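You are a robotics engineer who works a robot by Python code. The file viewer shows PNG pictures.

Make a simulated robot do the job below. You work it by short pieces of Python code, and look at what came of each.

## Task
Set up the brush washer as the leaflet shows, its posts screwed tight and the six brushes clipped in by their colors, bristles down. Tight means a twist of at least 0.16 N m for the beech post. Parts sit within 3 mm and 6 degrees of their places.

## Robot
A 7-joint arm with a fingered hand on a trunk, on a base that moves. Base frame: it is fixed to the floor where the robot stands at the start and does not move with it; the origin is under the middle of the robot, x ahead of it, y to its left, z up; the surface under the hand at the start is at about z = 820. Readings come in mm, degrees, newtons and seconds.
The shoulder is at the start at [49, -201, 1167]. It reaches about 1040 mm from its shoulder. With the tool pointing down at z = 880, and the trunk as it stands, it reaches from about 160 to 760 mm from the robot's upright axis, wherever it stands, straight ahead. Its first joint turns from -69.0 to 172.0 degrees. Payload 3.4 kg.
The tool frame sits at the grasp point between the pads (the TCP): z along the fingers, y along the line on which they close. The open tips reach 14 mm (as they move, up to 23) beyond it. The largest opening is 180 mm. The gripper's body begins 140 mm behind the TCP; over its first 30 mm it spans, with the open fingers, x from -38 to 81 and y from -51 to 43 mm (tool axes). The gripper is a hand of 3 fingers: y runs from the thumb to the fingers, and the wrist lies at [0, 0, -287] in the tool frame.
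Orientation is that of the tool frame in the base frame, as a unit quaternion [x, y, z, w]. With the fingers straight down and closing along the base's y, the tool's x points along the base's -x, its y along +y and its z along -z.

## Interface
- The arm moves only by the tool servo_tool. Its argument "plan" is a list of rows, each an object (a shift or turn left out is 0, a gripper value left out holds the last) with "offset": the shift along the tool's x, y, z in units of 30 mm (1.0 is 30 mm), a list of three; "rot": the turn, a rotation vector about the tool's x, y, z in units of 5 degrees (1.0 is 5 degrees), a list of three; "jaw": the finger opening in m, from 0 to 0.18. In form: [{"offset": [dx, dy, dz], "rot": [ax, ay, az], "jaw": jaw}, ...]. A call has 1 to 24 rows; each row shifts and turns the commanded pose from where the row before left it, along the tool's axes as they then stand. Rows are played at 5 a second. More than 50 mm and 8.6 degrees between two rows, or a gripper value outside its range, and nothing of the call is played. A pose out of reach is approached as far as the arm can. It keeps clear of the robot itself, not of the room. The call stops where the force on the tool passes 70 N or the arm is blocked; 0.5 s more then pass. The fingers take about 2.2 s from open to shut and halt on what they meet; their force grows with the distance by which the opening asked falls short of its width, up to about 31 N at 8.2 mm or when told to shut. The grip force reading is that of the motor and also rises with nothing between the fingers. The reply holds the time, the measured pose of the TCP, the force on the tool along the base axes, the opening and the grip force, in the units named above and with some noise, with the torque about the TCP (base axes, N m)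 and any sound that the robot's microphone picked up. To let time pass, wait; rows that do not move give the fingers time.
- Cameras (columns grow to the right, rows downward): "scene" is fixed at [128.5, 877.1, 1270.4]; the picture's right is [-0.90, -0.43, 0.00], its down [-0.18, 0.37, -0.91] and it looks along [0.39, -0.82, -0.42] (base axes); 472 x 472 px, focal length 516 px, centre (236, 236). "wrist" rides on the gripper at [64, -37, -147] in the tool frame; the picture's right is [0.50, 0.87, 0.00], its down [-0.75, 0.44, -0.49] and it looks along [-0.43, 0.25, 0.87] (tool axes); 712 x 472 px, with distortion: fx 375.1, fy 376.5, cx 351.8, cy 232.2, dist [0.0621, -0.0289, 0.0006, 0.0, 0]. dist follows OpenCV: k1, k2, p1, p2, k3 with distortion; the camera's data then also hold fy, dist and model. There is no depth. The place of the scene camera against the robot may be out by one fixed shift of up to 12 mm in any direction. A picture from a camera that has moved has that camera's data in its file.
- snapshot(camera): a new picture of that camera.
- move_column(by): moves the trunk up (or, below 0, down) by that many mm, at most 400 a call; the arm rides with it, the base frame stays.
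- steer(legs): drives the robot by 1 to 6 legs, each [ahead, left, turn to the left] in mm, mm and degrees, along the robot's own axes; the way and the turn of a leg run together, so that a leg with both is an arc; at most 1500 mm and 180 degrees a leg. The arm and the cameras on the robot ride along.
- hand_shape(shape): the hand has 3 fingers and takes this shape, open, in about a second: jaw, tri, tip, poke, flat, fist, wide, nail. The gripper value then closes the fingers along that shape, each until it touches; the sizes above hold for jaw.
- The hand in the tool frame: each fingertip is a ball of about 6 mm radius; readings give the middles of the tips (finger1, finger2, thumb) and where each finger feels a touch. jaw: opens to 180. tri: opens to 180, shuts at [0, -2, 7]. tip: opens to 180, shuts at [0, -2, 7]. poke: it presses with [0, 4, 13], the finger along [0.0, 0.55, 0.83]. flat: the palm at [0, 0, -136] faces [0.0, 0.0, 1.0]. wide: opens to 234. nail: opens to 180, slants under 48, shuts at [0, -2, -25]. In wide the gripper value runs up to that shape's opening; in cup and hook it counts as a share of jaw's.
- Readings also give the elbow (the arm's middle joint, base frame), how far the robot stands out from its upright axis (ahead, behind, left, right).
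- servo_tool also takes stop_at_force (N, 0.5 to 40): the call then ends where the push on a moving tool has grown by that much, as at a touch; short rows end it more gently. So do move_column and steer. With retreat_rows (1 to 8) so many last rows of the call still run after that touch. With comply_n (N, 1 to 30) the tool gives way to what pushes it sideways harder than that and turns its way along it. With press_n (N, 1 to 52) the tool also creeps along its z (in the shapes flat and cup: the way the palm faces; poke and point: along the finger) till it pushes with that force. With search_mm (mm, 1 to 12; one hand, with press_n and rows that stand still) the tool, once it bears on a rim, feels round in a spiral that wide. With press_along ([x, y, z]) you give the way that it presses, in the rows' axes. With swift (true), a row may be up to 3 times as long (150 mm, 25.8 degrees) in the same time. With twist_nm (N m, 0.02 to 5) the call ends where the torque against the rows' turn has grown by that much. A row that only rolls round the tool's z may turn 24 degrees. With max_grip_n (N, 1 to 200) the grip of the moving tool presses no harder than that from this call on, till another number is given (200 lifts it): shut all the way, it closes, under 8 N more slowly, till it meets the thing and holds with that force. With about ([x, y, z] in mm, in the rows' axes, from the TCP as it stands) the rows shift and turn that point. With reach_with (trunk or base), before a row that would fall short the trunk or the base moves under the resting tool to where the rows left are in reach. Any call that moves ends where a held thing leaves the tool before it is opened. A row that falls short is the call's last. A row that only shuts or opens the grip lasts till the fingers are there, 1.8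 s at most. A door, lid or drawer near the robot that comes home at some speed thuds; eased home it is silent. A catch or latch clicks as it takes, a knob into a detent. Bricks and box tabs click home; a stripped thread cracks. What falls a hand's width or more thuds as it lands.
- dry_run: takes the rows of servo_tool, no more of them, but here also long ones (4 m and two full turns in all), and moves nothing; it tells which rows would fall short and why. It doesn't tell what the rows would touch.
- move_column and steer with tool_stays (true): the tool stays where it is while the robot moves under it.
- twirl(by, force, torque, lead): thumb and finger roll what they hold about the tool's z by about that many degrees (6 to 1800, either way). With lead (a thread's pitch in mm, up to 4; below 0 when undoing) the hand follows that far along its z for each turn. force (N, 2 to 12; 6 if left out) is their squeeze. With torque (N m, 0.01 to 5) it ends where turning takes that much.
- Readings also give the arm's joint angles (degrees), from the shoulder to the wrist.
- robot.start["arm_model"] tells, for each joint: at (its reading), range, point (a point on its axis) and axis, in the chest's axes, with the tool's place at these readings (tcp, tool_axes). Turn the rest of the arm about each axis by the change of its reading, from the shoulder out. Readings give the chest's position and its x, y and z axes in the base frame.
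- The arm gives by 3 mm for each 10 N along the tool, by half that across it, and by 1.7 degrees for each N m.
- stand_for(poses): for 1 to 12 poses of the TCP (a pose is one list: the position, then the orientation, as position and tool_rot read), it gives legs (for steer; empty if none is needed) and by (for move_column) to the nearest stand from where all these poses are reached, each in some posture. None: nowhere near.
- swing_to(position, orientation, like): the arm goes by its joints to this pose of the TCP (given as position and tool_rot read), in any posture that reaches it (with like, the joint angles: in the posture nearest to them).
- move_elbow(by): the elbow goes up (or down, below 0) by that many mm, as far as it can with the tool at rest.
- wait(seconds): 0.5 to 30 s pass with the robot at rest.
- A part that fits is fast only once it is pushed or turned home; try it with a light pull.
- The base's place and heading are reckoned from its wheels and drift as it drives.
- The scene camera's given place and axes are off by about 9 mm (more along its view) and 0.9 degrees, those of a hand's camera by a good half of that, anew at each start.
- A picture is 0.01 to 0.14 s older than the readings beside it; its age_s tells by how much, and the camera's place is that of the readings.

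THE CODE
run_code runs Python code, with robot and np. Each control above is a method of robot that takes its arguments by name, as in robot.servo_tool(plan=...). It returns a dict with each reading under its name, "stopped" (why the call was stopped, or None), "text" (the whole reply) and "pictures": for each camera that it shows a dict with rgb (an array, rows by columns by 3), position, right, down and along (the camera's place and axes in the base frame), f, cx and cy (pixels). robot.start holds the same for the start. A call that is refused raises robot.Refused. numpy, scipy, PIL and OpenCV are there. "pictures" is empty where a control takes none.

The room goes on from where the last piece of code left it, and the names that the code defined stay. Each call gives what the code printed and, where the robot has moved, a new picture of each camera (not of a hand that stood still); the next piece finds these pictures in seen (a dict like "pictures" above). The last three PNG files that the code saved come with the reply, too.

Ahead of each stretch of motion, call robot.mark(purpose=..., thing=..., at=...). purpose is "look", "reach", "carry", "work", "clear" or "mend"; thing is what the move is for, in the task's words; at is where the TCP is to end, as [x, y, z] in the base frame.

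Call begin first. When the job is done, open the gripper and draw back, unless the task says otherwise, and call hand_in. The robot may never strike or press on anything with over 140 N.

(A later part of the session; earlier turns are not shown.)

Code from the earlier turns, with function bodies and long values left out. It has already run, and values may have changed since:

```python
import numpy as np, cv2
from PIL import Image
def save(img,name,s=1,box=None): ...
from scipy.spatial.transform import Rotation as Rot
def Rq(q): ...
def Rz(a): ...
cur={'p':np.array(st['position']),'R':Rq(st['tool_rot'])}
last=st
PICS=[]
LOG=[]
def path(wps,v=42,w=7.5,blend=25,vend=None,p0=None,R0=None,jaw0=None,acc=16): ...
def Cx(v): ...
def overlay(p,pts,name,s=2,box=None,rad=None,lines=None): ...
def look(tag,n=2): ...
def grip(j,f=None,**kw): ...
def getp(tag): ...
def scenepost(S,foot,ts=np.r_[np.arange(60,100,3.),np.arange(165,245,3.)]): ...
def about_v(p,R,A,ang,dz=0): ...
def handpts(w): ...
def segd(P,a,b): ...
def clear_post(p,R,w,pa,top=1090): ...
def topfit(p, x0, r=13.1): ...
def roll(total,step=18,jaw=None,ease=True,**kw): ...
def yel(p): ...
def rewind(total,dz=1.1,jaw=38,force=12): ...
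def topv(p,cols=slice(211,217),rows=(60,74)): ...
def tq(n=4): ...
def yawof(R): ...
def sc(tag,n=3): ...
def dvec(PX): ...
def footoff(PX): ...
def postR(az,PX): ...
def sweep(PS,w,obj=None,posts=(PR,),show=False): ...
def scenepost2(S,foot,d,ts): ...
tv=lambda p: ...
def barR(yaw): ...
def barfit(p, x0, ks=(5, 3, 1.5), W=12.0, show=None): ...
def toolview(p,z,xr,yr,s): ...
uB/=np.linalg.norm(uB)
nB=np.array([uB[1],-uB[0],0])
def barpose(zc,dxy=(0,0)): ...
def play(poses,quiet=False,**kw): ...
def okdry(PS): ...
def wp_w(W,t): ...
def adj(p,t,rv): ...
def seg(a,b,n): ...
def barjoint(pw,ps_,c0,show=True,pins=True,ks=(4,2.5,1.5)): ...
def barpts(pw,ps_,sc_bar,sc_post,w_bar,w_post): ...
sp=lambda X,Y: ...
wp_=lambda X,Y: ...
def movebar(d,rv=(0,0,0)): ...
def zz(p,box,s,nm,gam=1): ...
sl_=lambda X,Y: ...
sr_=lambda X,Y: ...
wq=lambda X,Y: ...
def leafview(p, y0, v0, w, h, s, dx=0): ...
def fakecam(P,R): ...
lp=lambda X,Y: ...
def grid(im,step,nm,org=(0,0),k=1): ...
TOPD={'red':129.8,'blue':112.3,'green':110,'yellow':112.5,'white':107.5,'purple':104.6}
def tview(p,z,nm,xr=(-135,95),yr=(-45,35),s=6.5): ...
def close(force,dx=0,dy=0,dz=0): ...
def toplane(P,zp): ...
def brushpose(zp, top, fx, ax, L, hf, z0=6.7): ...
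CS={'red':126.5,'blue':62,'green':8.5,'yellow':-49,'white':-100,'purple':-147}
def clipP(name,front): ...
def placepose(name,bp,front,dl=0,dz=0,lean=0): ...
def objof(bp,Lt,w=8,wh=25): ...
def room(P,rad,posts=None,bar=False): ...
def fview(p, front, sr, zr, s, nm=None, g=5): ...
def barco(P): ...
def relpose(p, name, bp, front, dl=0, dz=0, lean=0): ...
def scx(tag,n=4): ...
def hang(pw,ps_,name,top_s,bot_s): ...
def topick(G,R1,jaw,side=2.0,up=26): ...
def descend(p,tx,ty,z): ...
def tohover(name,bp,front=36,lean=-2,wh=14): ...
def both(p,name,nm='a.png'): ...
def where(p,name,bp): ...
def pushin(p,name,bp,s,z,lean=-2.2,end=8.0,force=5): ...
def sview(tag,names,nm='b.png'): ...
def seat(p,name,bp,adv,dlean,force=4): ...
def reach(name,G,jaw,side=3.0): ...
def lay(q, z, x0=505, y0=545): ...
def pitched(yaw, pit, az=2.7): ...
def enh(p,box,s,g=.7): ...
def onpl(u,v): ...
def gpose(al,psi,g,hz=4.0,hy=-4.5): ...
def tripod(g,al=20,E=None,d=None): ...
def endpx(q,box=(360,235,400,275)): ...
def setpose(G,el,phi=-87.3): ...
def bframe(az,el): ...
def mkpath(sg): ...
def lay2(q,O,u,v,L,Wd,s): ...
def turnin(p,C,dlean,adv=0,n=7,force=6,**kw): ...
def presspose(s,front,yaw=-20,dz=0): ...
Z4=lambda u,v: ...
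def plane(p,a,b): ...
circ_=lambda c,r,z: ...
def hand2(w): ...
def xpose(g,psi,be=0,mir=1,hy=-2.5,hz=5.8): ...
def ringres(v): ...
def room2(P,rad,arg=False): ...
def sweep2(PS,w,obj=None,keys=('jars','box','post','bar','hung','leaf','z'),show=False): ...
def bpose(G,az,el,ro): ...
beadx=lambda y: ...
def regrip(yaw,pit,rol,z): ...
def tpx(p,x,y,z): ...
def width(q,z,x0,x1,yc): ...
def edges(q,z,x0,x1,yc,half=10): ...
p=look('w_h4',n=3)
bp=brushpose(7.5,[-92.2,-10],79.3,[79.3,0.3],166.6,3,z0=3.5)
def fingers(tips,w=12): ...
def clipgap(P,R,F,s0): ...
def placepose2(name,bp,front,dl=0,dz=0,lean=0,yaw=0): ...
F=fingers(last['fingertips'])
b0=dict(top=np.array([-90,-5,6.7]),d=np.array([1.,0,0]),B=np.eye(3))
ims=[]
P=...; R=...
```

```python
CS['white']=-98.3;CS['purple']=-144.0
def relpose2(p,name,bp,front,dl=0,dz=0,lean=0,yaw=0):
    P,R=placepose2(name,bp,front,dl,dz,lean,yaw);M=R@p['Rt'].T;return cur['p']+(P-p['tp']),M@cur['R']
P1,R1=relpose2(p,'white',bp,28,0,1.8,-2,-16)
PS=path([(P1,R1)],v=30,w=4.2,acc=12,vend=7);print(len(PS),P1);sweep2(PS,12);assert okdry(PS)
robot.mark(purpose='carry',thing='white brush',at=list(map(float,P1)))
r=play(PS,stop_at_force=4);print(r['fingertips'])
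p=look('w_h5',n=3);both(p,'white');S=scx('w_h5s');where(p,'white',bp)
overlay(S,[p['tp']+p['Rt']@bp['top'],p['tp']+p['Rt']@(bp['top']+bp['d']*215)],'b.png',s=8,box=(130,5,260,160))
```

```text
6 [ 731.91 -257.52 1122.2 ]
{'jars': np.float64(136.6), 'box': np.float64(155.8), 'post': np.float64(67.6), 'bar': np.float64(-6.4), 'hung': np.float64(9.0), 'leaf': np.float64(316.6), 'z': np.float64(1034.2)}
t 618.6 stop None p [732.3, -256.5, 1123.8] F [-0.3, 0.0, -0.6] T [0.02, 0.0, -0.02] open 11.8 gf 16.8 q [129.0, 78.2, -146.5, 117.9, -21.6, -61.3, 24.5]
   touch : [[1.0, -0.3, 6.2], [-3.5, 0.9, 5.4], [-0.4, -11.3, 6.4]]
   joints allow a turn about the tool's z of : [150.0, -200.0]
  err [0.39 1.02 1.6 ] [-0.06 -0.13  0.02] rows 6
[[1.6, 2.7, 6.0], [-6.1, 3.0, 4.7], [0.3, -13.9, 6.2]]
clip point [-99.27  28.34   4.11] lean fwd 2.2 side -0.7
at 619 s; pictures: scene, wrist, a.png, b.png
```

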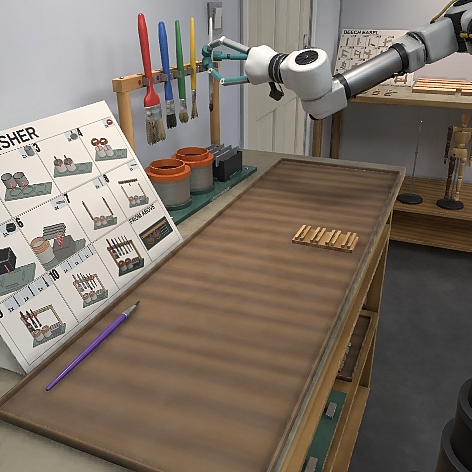

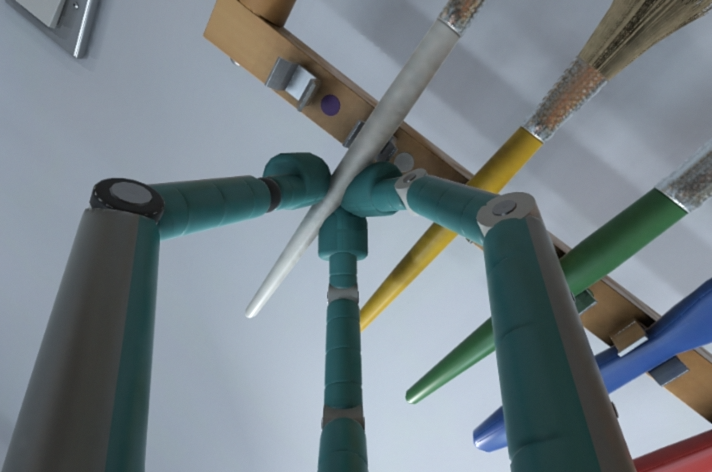

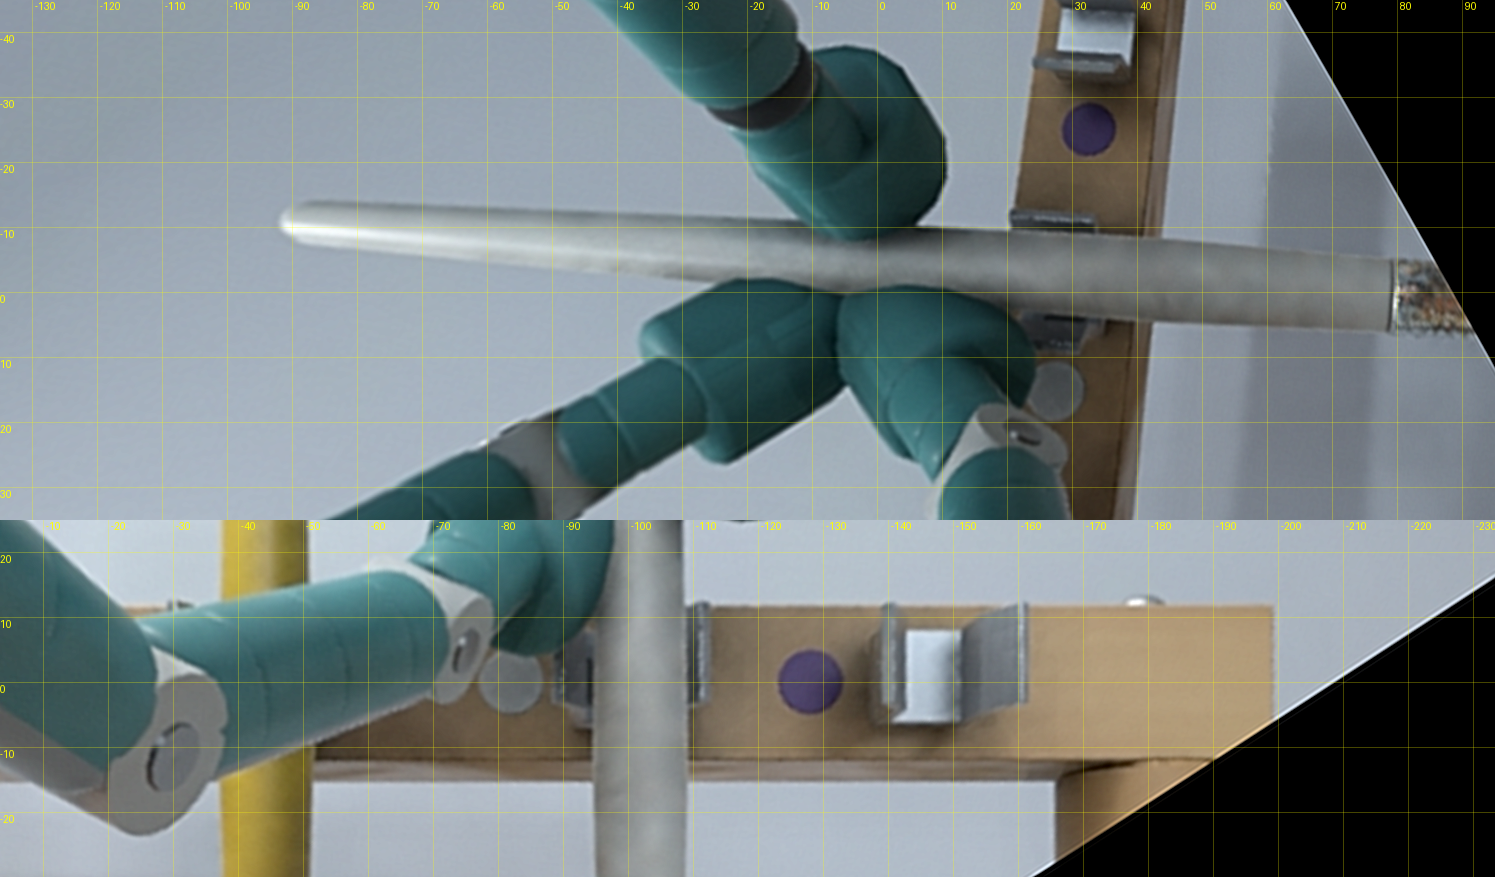

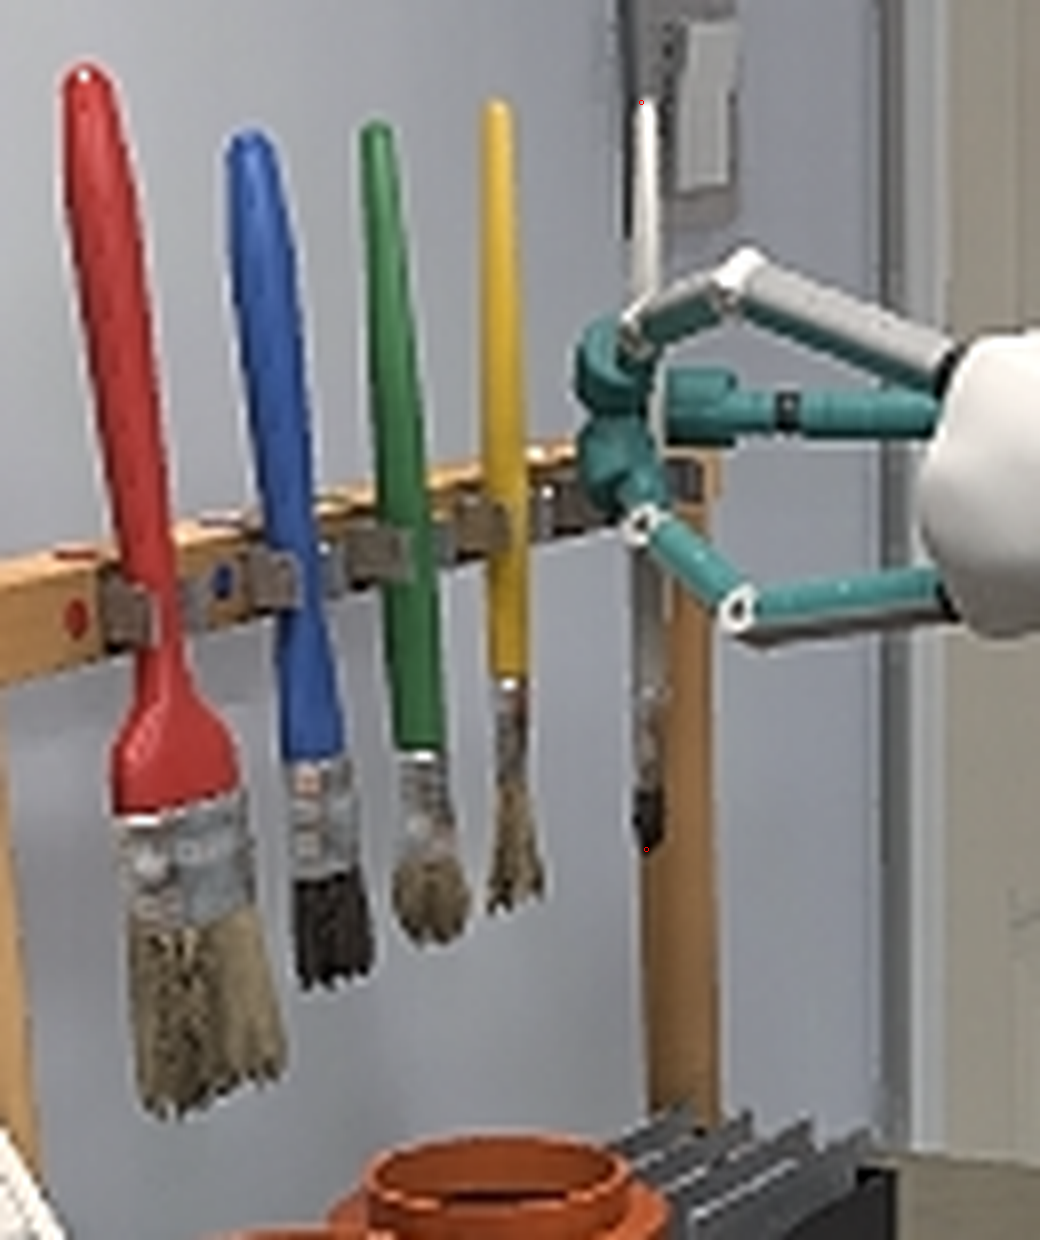

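```python
P0=cur['p'].copy();R0=cur['R'].copy()
fr=[26,23.5,21,18.5,16,14,12.3,10.8,9.4,8.2,7,6];dz=[-1,-2,-2.7]+[-2.7]*9
ps=[(P0+nB*(28.3-f)+uB*0.2+[0,0,z],R0) for f,z in zip(fr,dz)];assert okdry(ps)
robot.mark(purpose='work',thing='white brush',at=list(map(float,ps[-1][0])))
r=play(ps,stop_at_force=7);print(r['fingertips'],barco(r['position']));print(r['text'][-600:])
p=look('w_in5',n=3);both(p,'white');where(p,'white',bp);S=sview('w_in5s',['white','yellow'])
```

```text
t 621.4 stop None p [754.1, -256.8, 1118.4] F [-1.2, 1.6, -0.6] T [0.03, 0.05, -0.02] open 11.9 gf 17.1 q [126.9, 74.9, -145.3, 114.0, -20.9, -60.5, 27.2]
   touch : [[0.1, -0.5, 5.5], [-4.4, 0.3, 6.3], [0.5, -10.3, 5.9]]
   joints allow a turn about the tool's z of : [160.0, -200.0]
  err [-0.11  0.98 -1.1 ] [-0.13 -0.04 -0.07] rows 12
[[1.2, 2.9, 5.8], [-6.5, 2.9, 4.6], [0.3, -13.9, 6.2]] [-92.71   9.61  19.  ]
3, 0.05, -0.02]
opening: 11.9
gripper_force: 17.1
shape: jaw
fingertips: [[1.2, 2.9, 5.8], [-6.5, 2.9, 4.6], [0.3, -13.9, 6.2]]
touch: [[0.1, -0.5, 5.5], [-4.4, 0.3, 6.3], [0.5, -10.3, 5.9]]
joint angles: [126.9, 74.9, -145.3, 114.0, -20.9, -60.5, 27.2]
elbow: [198.0, -369.4, 1211.5]
joints allow a turn about the tool's z of: [160.0, -200.0]
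trunk travel left (down, up): [-280.0, 262.0]
robot x, y, heading: [8.7, 191.7, 2.5]
stands out: [738.0, 274.0, 266.0, 654.0]
chest position: [42.3, 184.2, 1173.1]
chest axes: [[0.9948, 0.0424, -0.0927], [-0.042, 0.9991, 0.0056], [0.0928, -0.0017, 0.9957]]
clip point [-99.09   7.51  -0.77] lean fwd 2.1 side -0.7
at 621 s; pictures: scene, wrist, a.png, b.png
```

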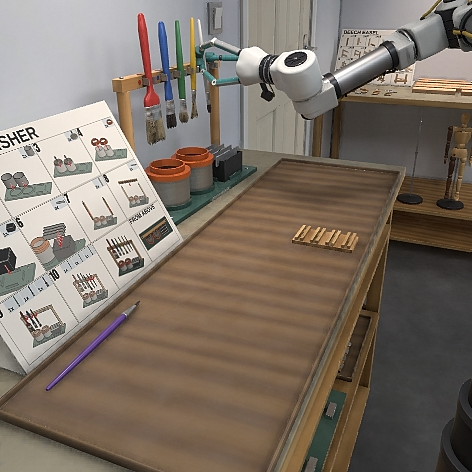

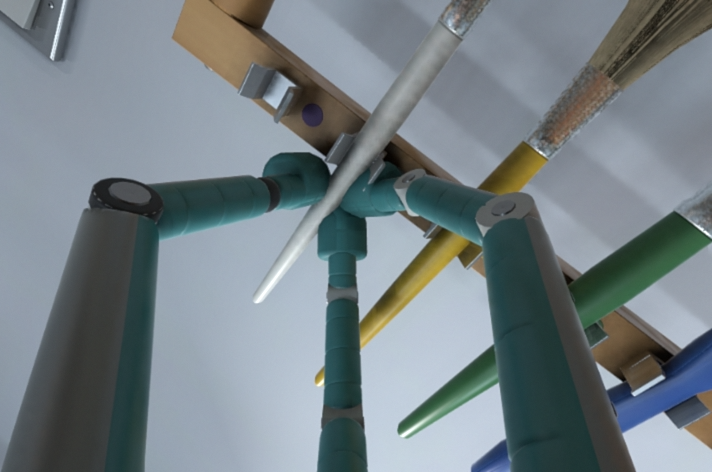

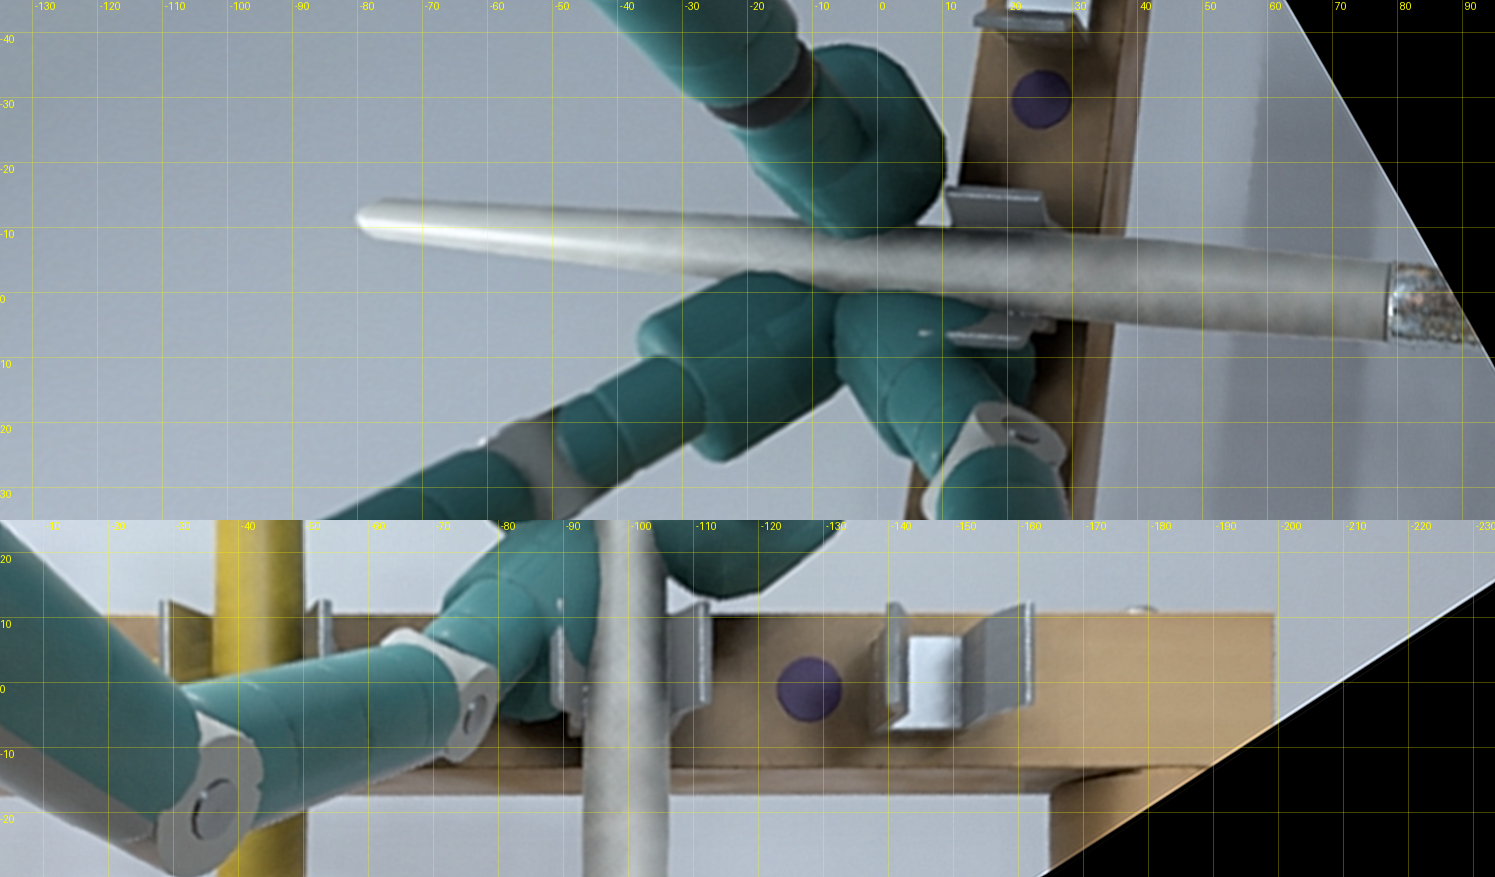

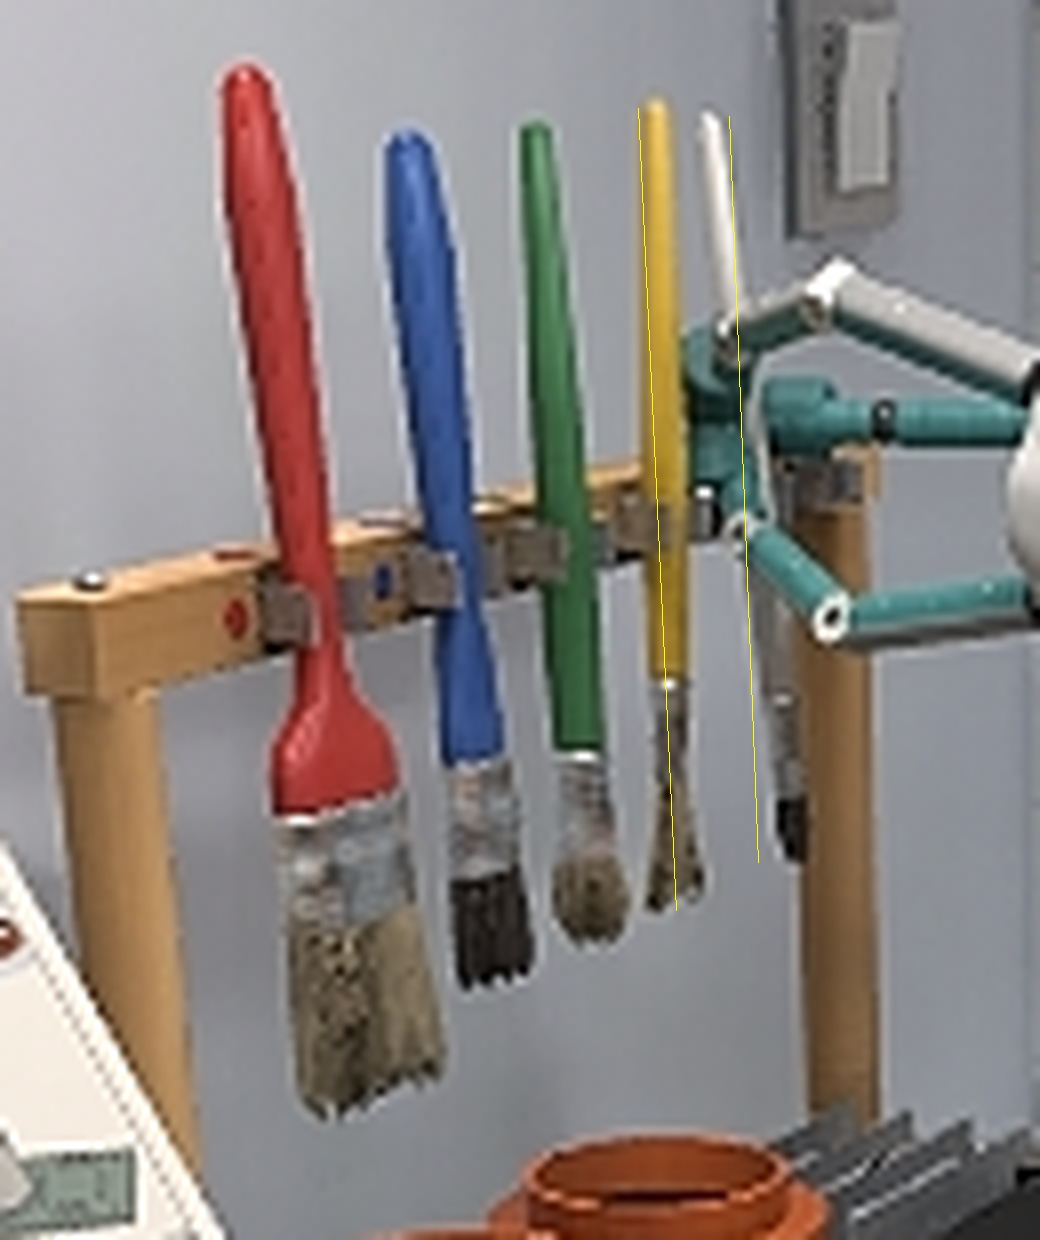

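```python
for i in (173,174,175,181,182,189,190,191,196,197,198,221,222,223,224,225,226,227,228,229,230,len(LOG)-1):
    r=LOG[i];ex={k:v for k,v in r.items() if k not in {'text','time_s','position','tool_rot','force','wrist_torque','opening','gripper_force','shape','fingertips','joint angles','elbow','trunk travel left (down, up)','robot x, y, heading','stands out','chest position','chest axes','pictures',"joints allow a turn about the tool's z of"}}
    print(i,r['time_s'],barco(r['position']).round(1),r['force'],r['wrist_torque'],r['opening'],ex)
for z0 in(2,3,4,5):
    b=brushpose(7.5,[-80.3,-11],78.6,[78.6,1.5],166.6,3,z0=z0);where(p,'white',b)
```

```text
173 434.5 [132.3  35.6  24.7] [-0.4, 0.6, -0.6] [-0.03, 0.0, -0.03] 16.0 {'stopped': None, 'touch': [None, [-0.5, 2.5, 6.3], [-0.1, -14.9, 6.7]]}
174 437.0 [131.8  15.7  25.2] [-4.9, 0.7, 1.7] [-0.05, -0.01, 0.0] 16.3 {'stopped': None, 'touch': [None, [-1.1, 1.8, 6.1], [-0.3, -15.1, 7.0]], 'heard': 'snap'}
175 437.9 [132.5  15.2  25.7] [-0.7, 0.2, 3.2] [-0.06, -0.01, -0.02] 16.3 {'stopped': None, 'mean force': [-0.39, -0.25, 2.74], 'touch': [None, [-0.6, 2.6, 6.8], [0.1, -15.8, 7.6]]}
181 455.1 [65.7 43.  19.7] [0.2, -0.4, -0.2] [0.01, -0.02, 0.02] 16.2 {'stopped': None, 'touch': [[3.3, 1.0, 5.8], [-2.4, 0.2, 5.7], [0.3, -17.3, 6.0]]}
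182 457.9 [71.  15.6 21.5] [-2.1, -2.4, -0.8] [0.01, 0.02, -0.05] 17.0 {'stopped': None, 'touch': [None, [-1.8, 1.3, 6.5], [0.3, -16.8, 6.0]], 'heard': 'snap'}
189 476.2 [10.8 42.9 19.1] [0.4, 0.2, 0.2] [-0.01, 0.02, 0.0] 14.5 {'stopped': None, 'touch': [[0.8, 0.1, 5.5], [-4.5, 0.7, 4.8], [0.1, -13.9, 6.4]]}
190 479.0 [15.1 18.8 23.3] [0.6, 0.1, 0.4] [0.01, 0.0, -0.02] 14.2 {'stopped': "stopped in row 10: the force on the tool changed by as much as was asked; the commanded pose now lies on the row's line, as far along as the tool got", 'touch': [[0.9, -0.1, 5.9], [-5.4, -0.4, 6.6], [-0.1, -15.6, 7.1]], 'heard': 'snap', 'stopped in row 10': "the force on the tool changed by as much as was asked; the commanded pose now lies on the row's line, as far along as the tool got"}
191 480.1 [15.8 16.9 22.1] [-2.6, 0.0, 2.1] [-0.08, -0.04, -0.07] 14.4 {'stopped': None, 'touch': [[1.2, -1.2, 6.1], [-5.0, -0.2, 6.2], [0.0, -14.6, 7.0]]}
196 497.0 [-43.5  46.4  18.6] [0.3, 0.6, -1.0] [-0.06, 0.01, -0.01] 11.6 {'stopped': None, 'touch': [[1.3, 1.5, 5.4], None, [-0.8, -10.8, 6.9]]}
197 499.7 [-41.1  20.   20.8] [-0.1, 0.2, -0.2] [0.01, 0.03, 0.02] 11.7 {'stopped': "stopped in row 11: the force on the tool changed by as much as was asked; the commanded pose now lies on the row's line, as far along as the tool got", 'touch': [None, None, [-0.5, -11.2, 6.1]], 'heard': 'snap', 'stopped in row 11': "the force on the tool changed by as much as was asked; the commanded pose now lies on the row's line, as far along as the tool got"}
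198 501.4 [-41.9  19.2  20.8] [-1.7, -0.5, -0.5] [-0.03, -0.02, 0.0] 11.7 {'stopped': "stopped in row 5: the force on the tool changed by as much as was asked; the commanded pose now lies on the row's line, as far along as the tool got", 'touch': [None, None, [1.0, -10.5, 5.5]], 'stopped in row 5': "the force on the tool changed by as much as was asked; the commanded pose now lies on the row's line, as far along as the tool got"}
221 566.4 [-94.6  43.   19.9] [0.4, 0.1, 0.1] [-0.01, 0.0, 0.0] 12.4 {'stopped': None, 'touch': [None, None, [-0.2, -8.0, 6.8]]}
222 568.9 [-94.3  18.9  20.6] [-3.9, -1.4, 0.5] [-0.01, 0.03, 0.02] 12.4 {'stopped': None, 'touch': [None, None, [0.2, -7.7, 7.3]]}
223 570.1 [-94.2  18.4  20.8] [-3.8, 0.3, 1.4] [0.0, 0.08, 0.02] 11.8 {'stopped': None, 'mean force': [-4.3, -0.66, 1.04], 'touch': [[6.1, 3.8, 3.8], None, [-0.6, -8.6, 7.3]]}
224 571.1 [-95.8  17.   21.6] [-1.8, -0.5, 0.7] [-0.01, 0.04, -0.01] 11.5 {'stopped': None, 'mean force': [-2.71, -0.47, 0.92], 'touch': [None, None, [0.3, -7.3, 7.7]]}
225 572.9 [-94.9  19.   19. ] [-1.4, -0.3, 3.1] [-0.03, -0.03, -0.03] 9.4 {'stopped': None, 'touch': [[2.3, 2.7, 8.2], None, [1.9, -6.1, 10.7]]}
226 573.9 [-95.   21.6  23.8] [-1.0, 0.1, 0.4] [-0.05, 0.02, 0.02] 32.4 {'stopped': None}
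227 576.3 [-106.8   42.6   -1.1] [0.2, -0.6, 0.0] [-0.01, -0.01, 0.02] 32.3 {'stopped': None}
228 579.2 [-106.6   26.8    1. ] [-0.4, 0.4, -0.1] [-0.01, -0.02, -0.02] 31.1 {'stopped': None}
229 582.2 [-91.4  98.2 -84.3] [-0.4, 0.6, -0.4] [0.01, -0.01, 0.02] 31.1 {'stopped': None}
230 585.8 [  -5.8   53.7 -131.7] [0.2, 0.3, 0.8] [0.01, 0.03, -0.02] 19.7 {'stopped': None}
244 621.4 [-92.7   9.6  19. ] [-1.2, 1.6, -0.6] [0.03, 0.05, -0.02] 11.9 {'stopped': None, 'touch': [[0.1, -0.5, 5.5], [-4.4, 0.3, 6.3], [0.5, -10.3, 5.9]]}
pinch y -5.9, 88.4 below the end; yaw 2.6 pitch -8.7
clip point [-98.61  12.23   0.02] lean fwd -7.0 side 1.0
pinch y -5.6, 88.4 below the end; yaw 2.8 pitch -8.2
clip point [-98.7   11.02  -0.02] lean fwd -6.4 side 1.0
pinch y -5.4, 88.4 below the end; yaw 2.9 pitch -7.6
clip point [-98.8    9.8   -0.06] lean fwd -5.8 side 0.9
pinch y -5.2, 88.3 below the end; yaw 3.0 pitch -7.0
clip point [-98.89   8.57  -0.1 ] lean fwd -5.2 side 0.9
at 621 s; pictures: none, as the robot has not moved
```

```python
bp=brushpose(7.5,[-80.3,-11],78.6,[78.6,1.5],166.6,3,z0=3.5);where(p,'white',bp)
C=p['tp']+p['Rt']@(bp['top']+bp['d']*(TOPD['white']-6.5));print(barco(C))
C=C+cur['p']-p['tp'];P0=cur['p'].copy();R0=cur['R'].copy();ps=[]
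for f in np.sin(np.linspace(0,1,6)[1:]*np.pi/2):
    M=Rot.from_rotvec(uB*-6.8*f,degrees=True).as_matrix();ps.append((C+M@(P0-C)-nB*0.5*f+[0,0,1.2*f],M@R0))
assert okdry(ps);sweep2(ps,12)
robot.mark(purpose='mend',thing='white brush',at=list(map(float,ps[-1][0])))
r=play(ps,stop_at_force=7,max_grip_n=23);print(r['fingertips'],barco(r['position']))
p=look('w_in6',n=3);both(p,'white');where(p,'white',bp);S=sview('w_in6s',['white','yellow'])
```

```text
pinch y -5.5, 88.4 below the end; yaw 2.8 pitch -7.9
clip point [-98.75  10.41  -0.03] lean fwd -6.1 side 1.0
[-98.86   9.72   6.43]
{'jars': np.float64(125.4), 'box': np.float64(134.0), 'post': np.float64(57.8), 'bar': np.float64(-11.0), 'hung': np.float64(-1.3), 'leaf': np.float64(307.3), 'z': np.float64(1014.2)}
t 622.7 stop None p [752.0, -255.8, 1119.2] F [-1.4, -0.6, -1.9] T [-0.02, 0.09, 0.02] open 12.5 gf 23.1 q [122.2, 73.5, -144.5, 111.2, -29.4, -64.8, 35.7]
   touch : [[-0.3, 0.1, 5.7], [-4.5, 0.6, 5.2], [0.1, -11.5, 5.4]]
   joints allow a turn about the tool's z of : [140.0, -210.0]
   heard : snap
  err [-0.22  1.94 -1.37] [ 0.    0.36 -0.05] rows 5
[[1.2, 2.9, 5.8], [-5.7, 2.4, 4.6], [0.3, -13.9, 6.2]] [-91.76  11.73  19.8 ]
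clip point [-98.12   9.43   1.  ] lean fwd 0.3 side 1.1
at 623 s; pictures: scene, wrist, a.png, b.png
```

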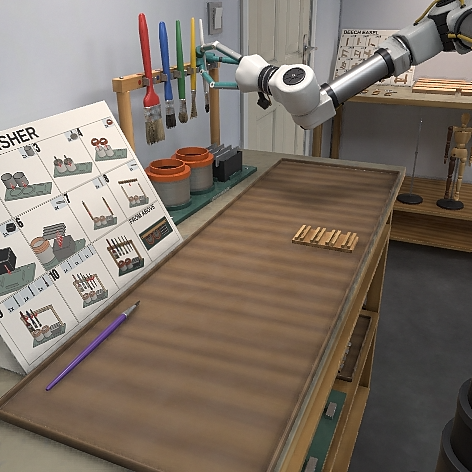

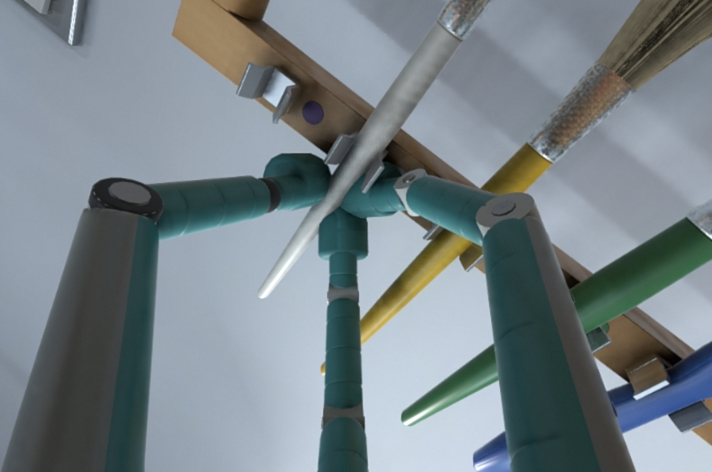

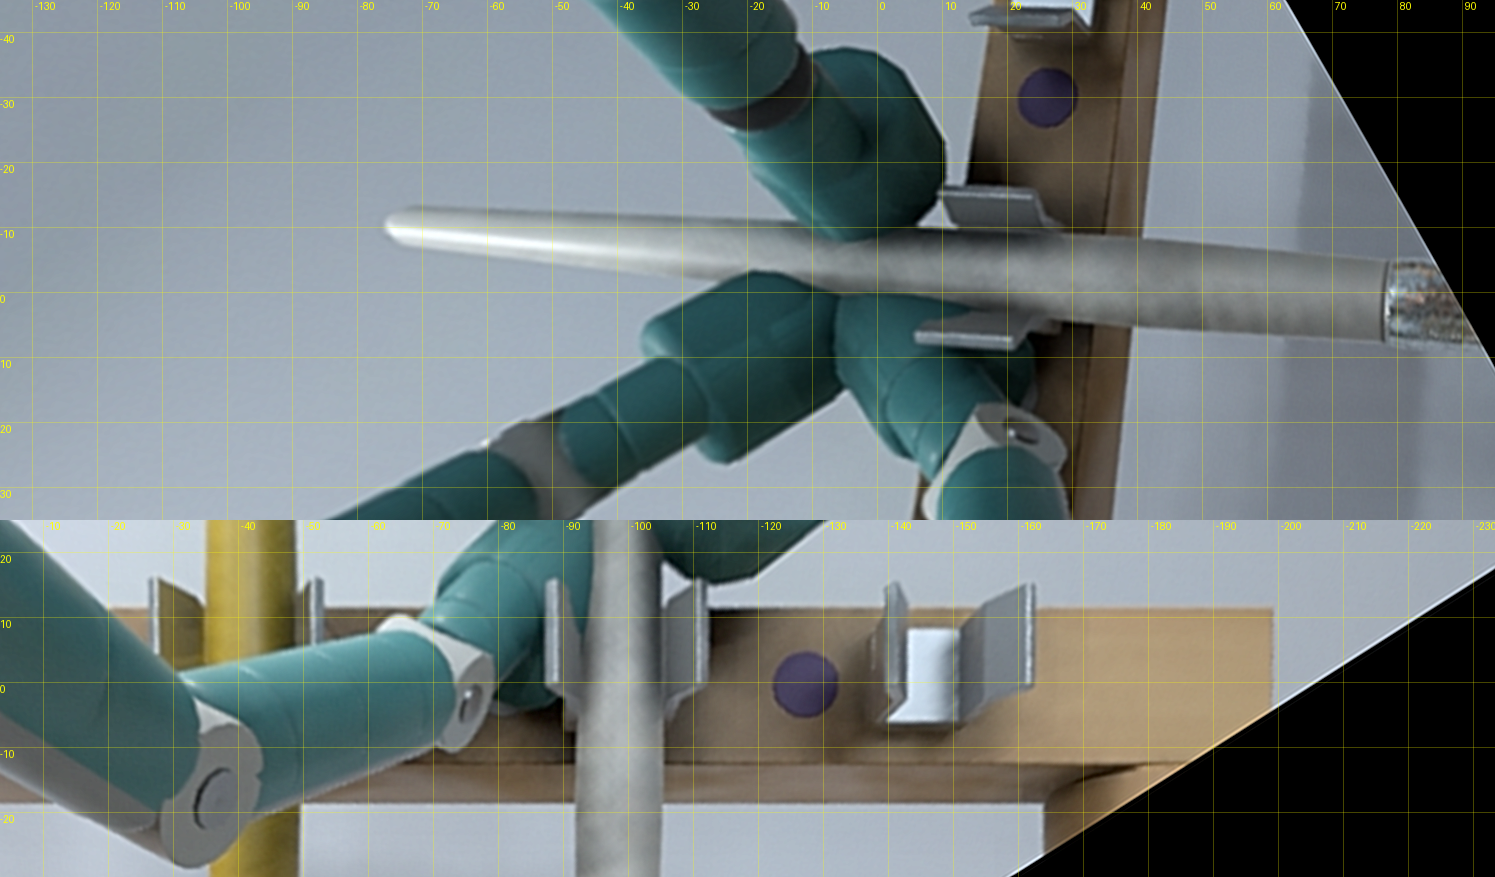

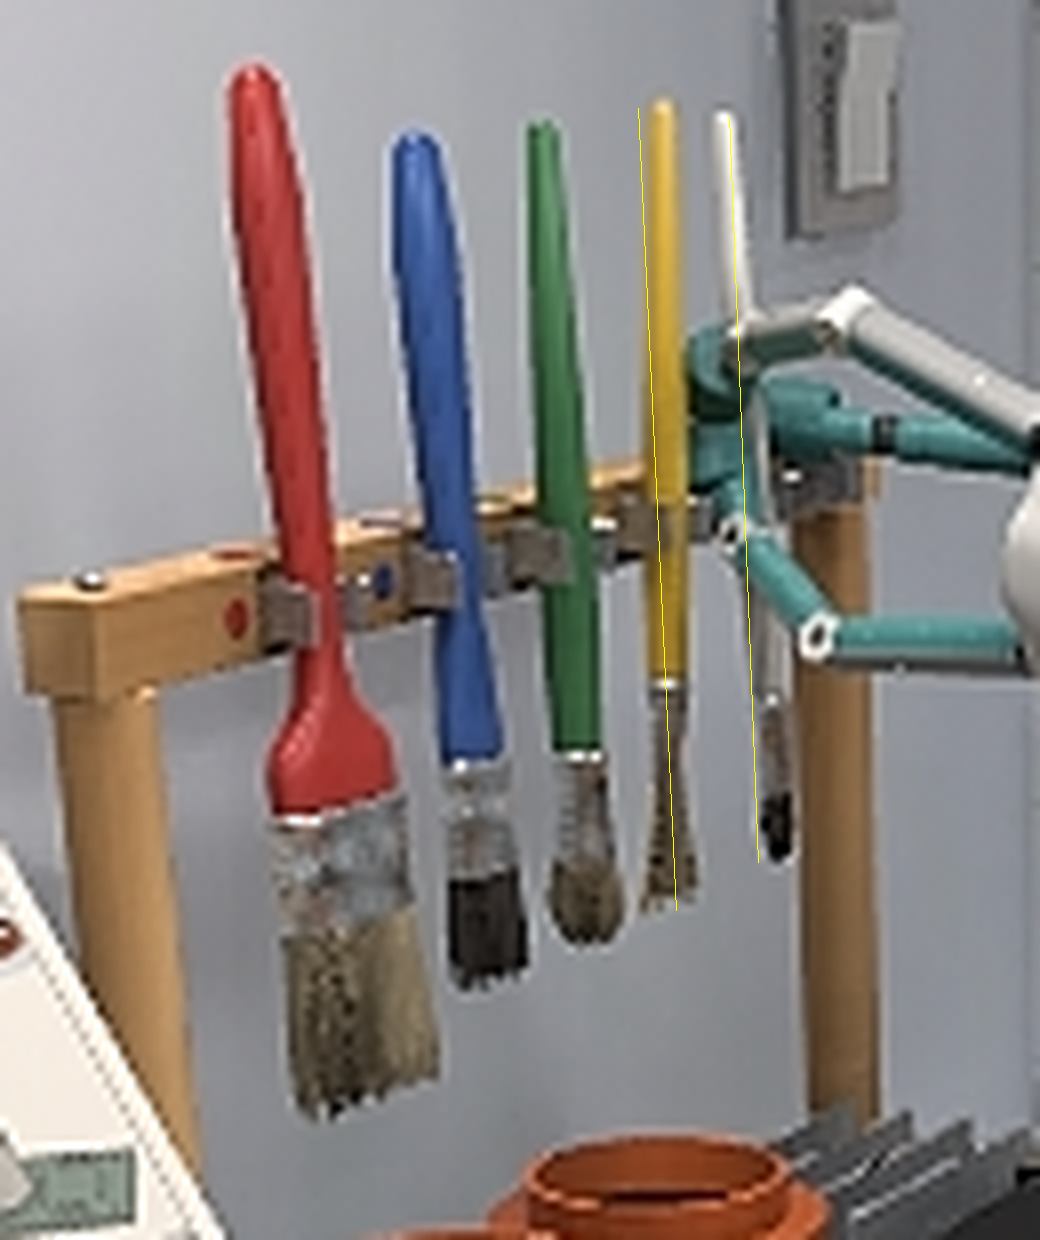

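```python
robot.mark(purpose='clear',thing='white brush',at=list(map(float,cur['p'])))
r=grip(26)
p=look('w_rel6',n=3);both(p,'white');S=sview('w_rel6s',['white','yellow','green','blue','red'])
```

```text
t 624.3 stop None p [750.3, -257.2, 1122.6] F [-6.4, -0.1, 5.0] T [0.0, 0.02, 0.05] open 27.1 gf 0.1 q [122.3, 73.7, -144.4, 111.2, -29.7, -64.8, 35.9]
   mean force : [-2.29, -0.05, 1.36]
   touch : [[14.2, 9.9, 8.4], None, None]
   joints allow a turn about the tool's z of : [140.0, -210.0]
  err [-1.92  0.54  2.03] [ 0.07 -0.14  0.14] rows 1
  tips [[13.0, 8.3, 4.4], [-17.5, 10.2, 7.5], [0.4, -19.1, 6.4]]
at 624 s; pictures: scene, wrist, a.png, b.png
```

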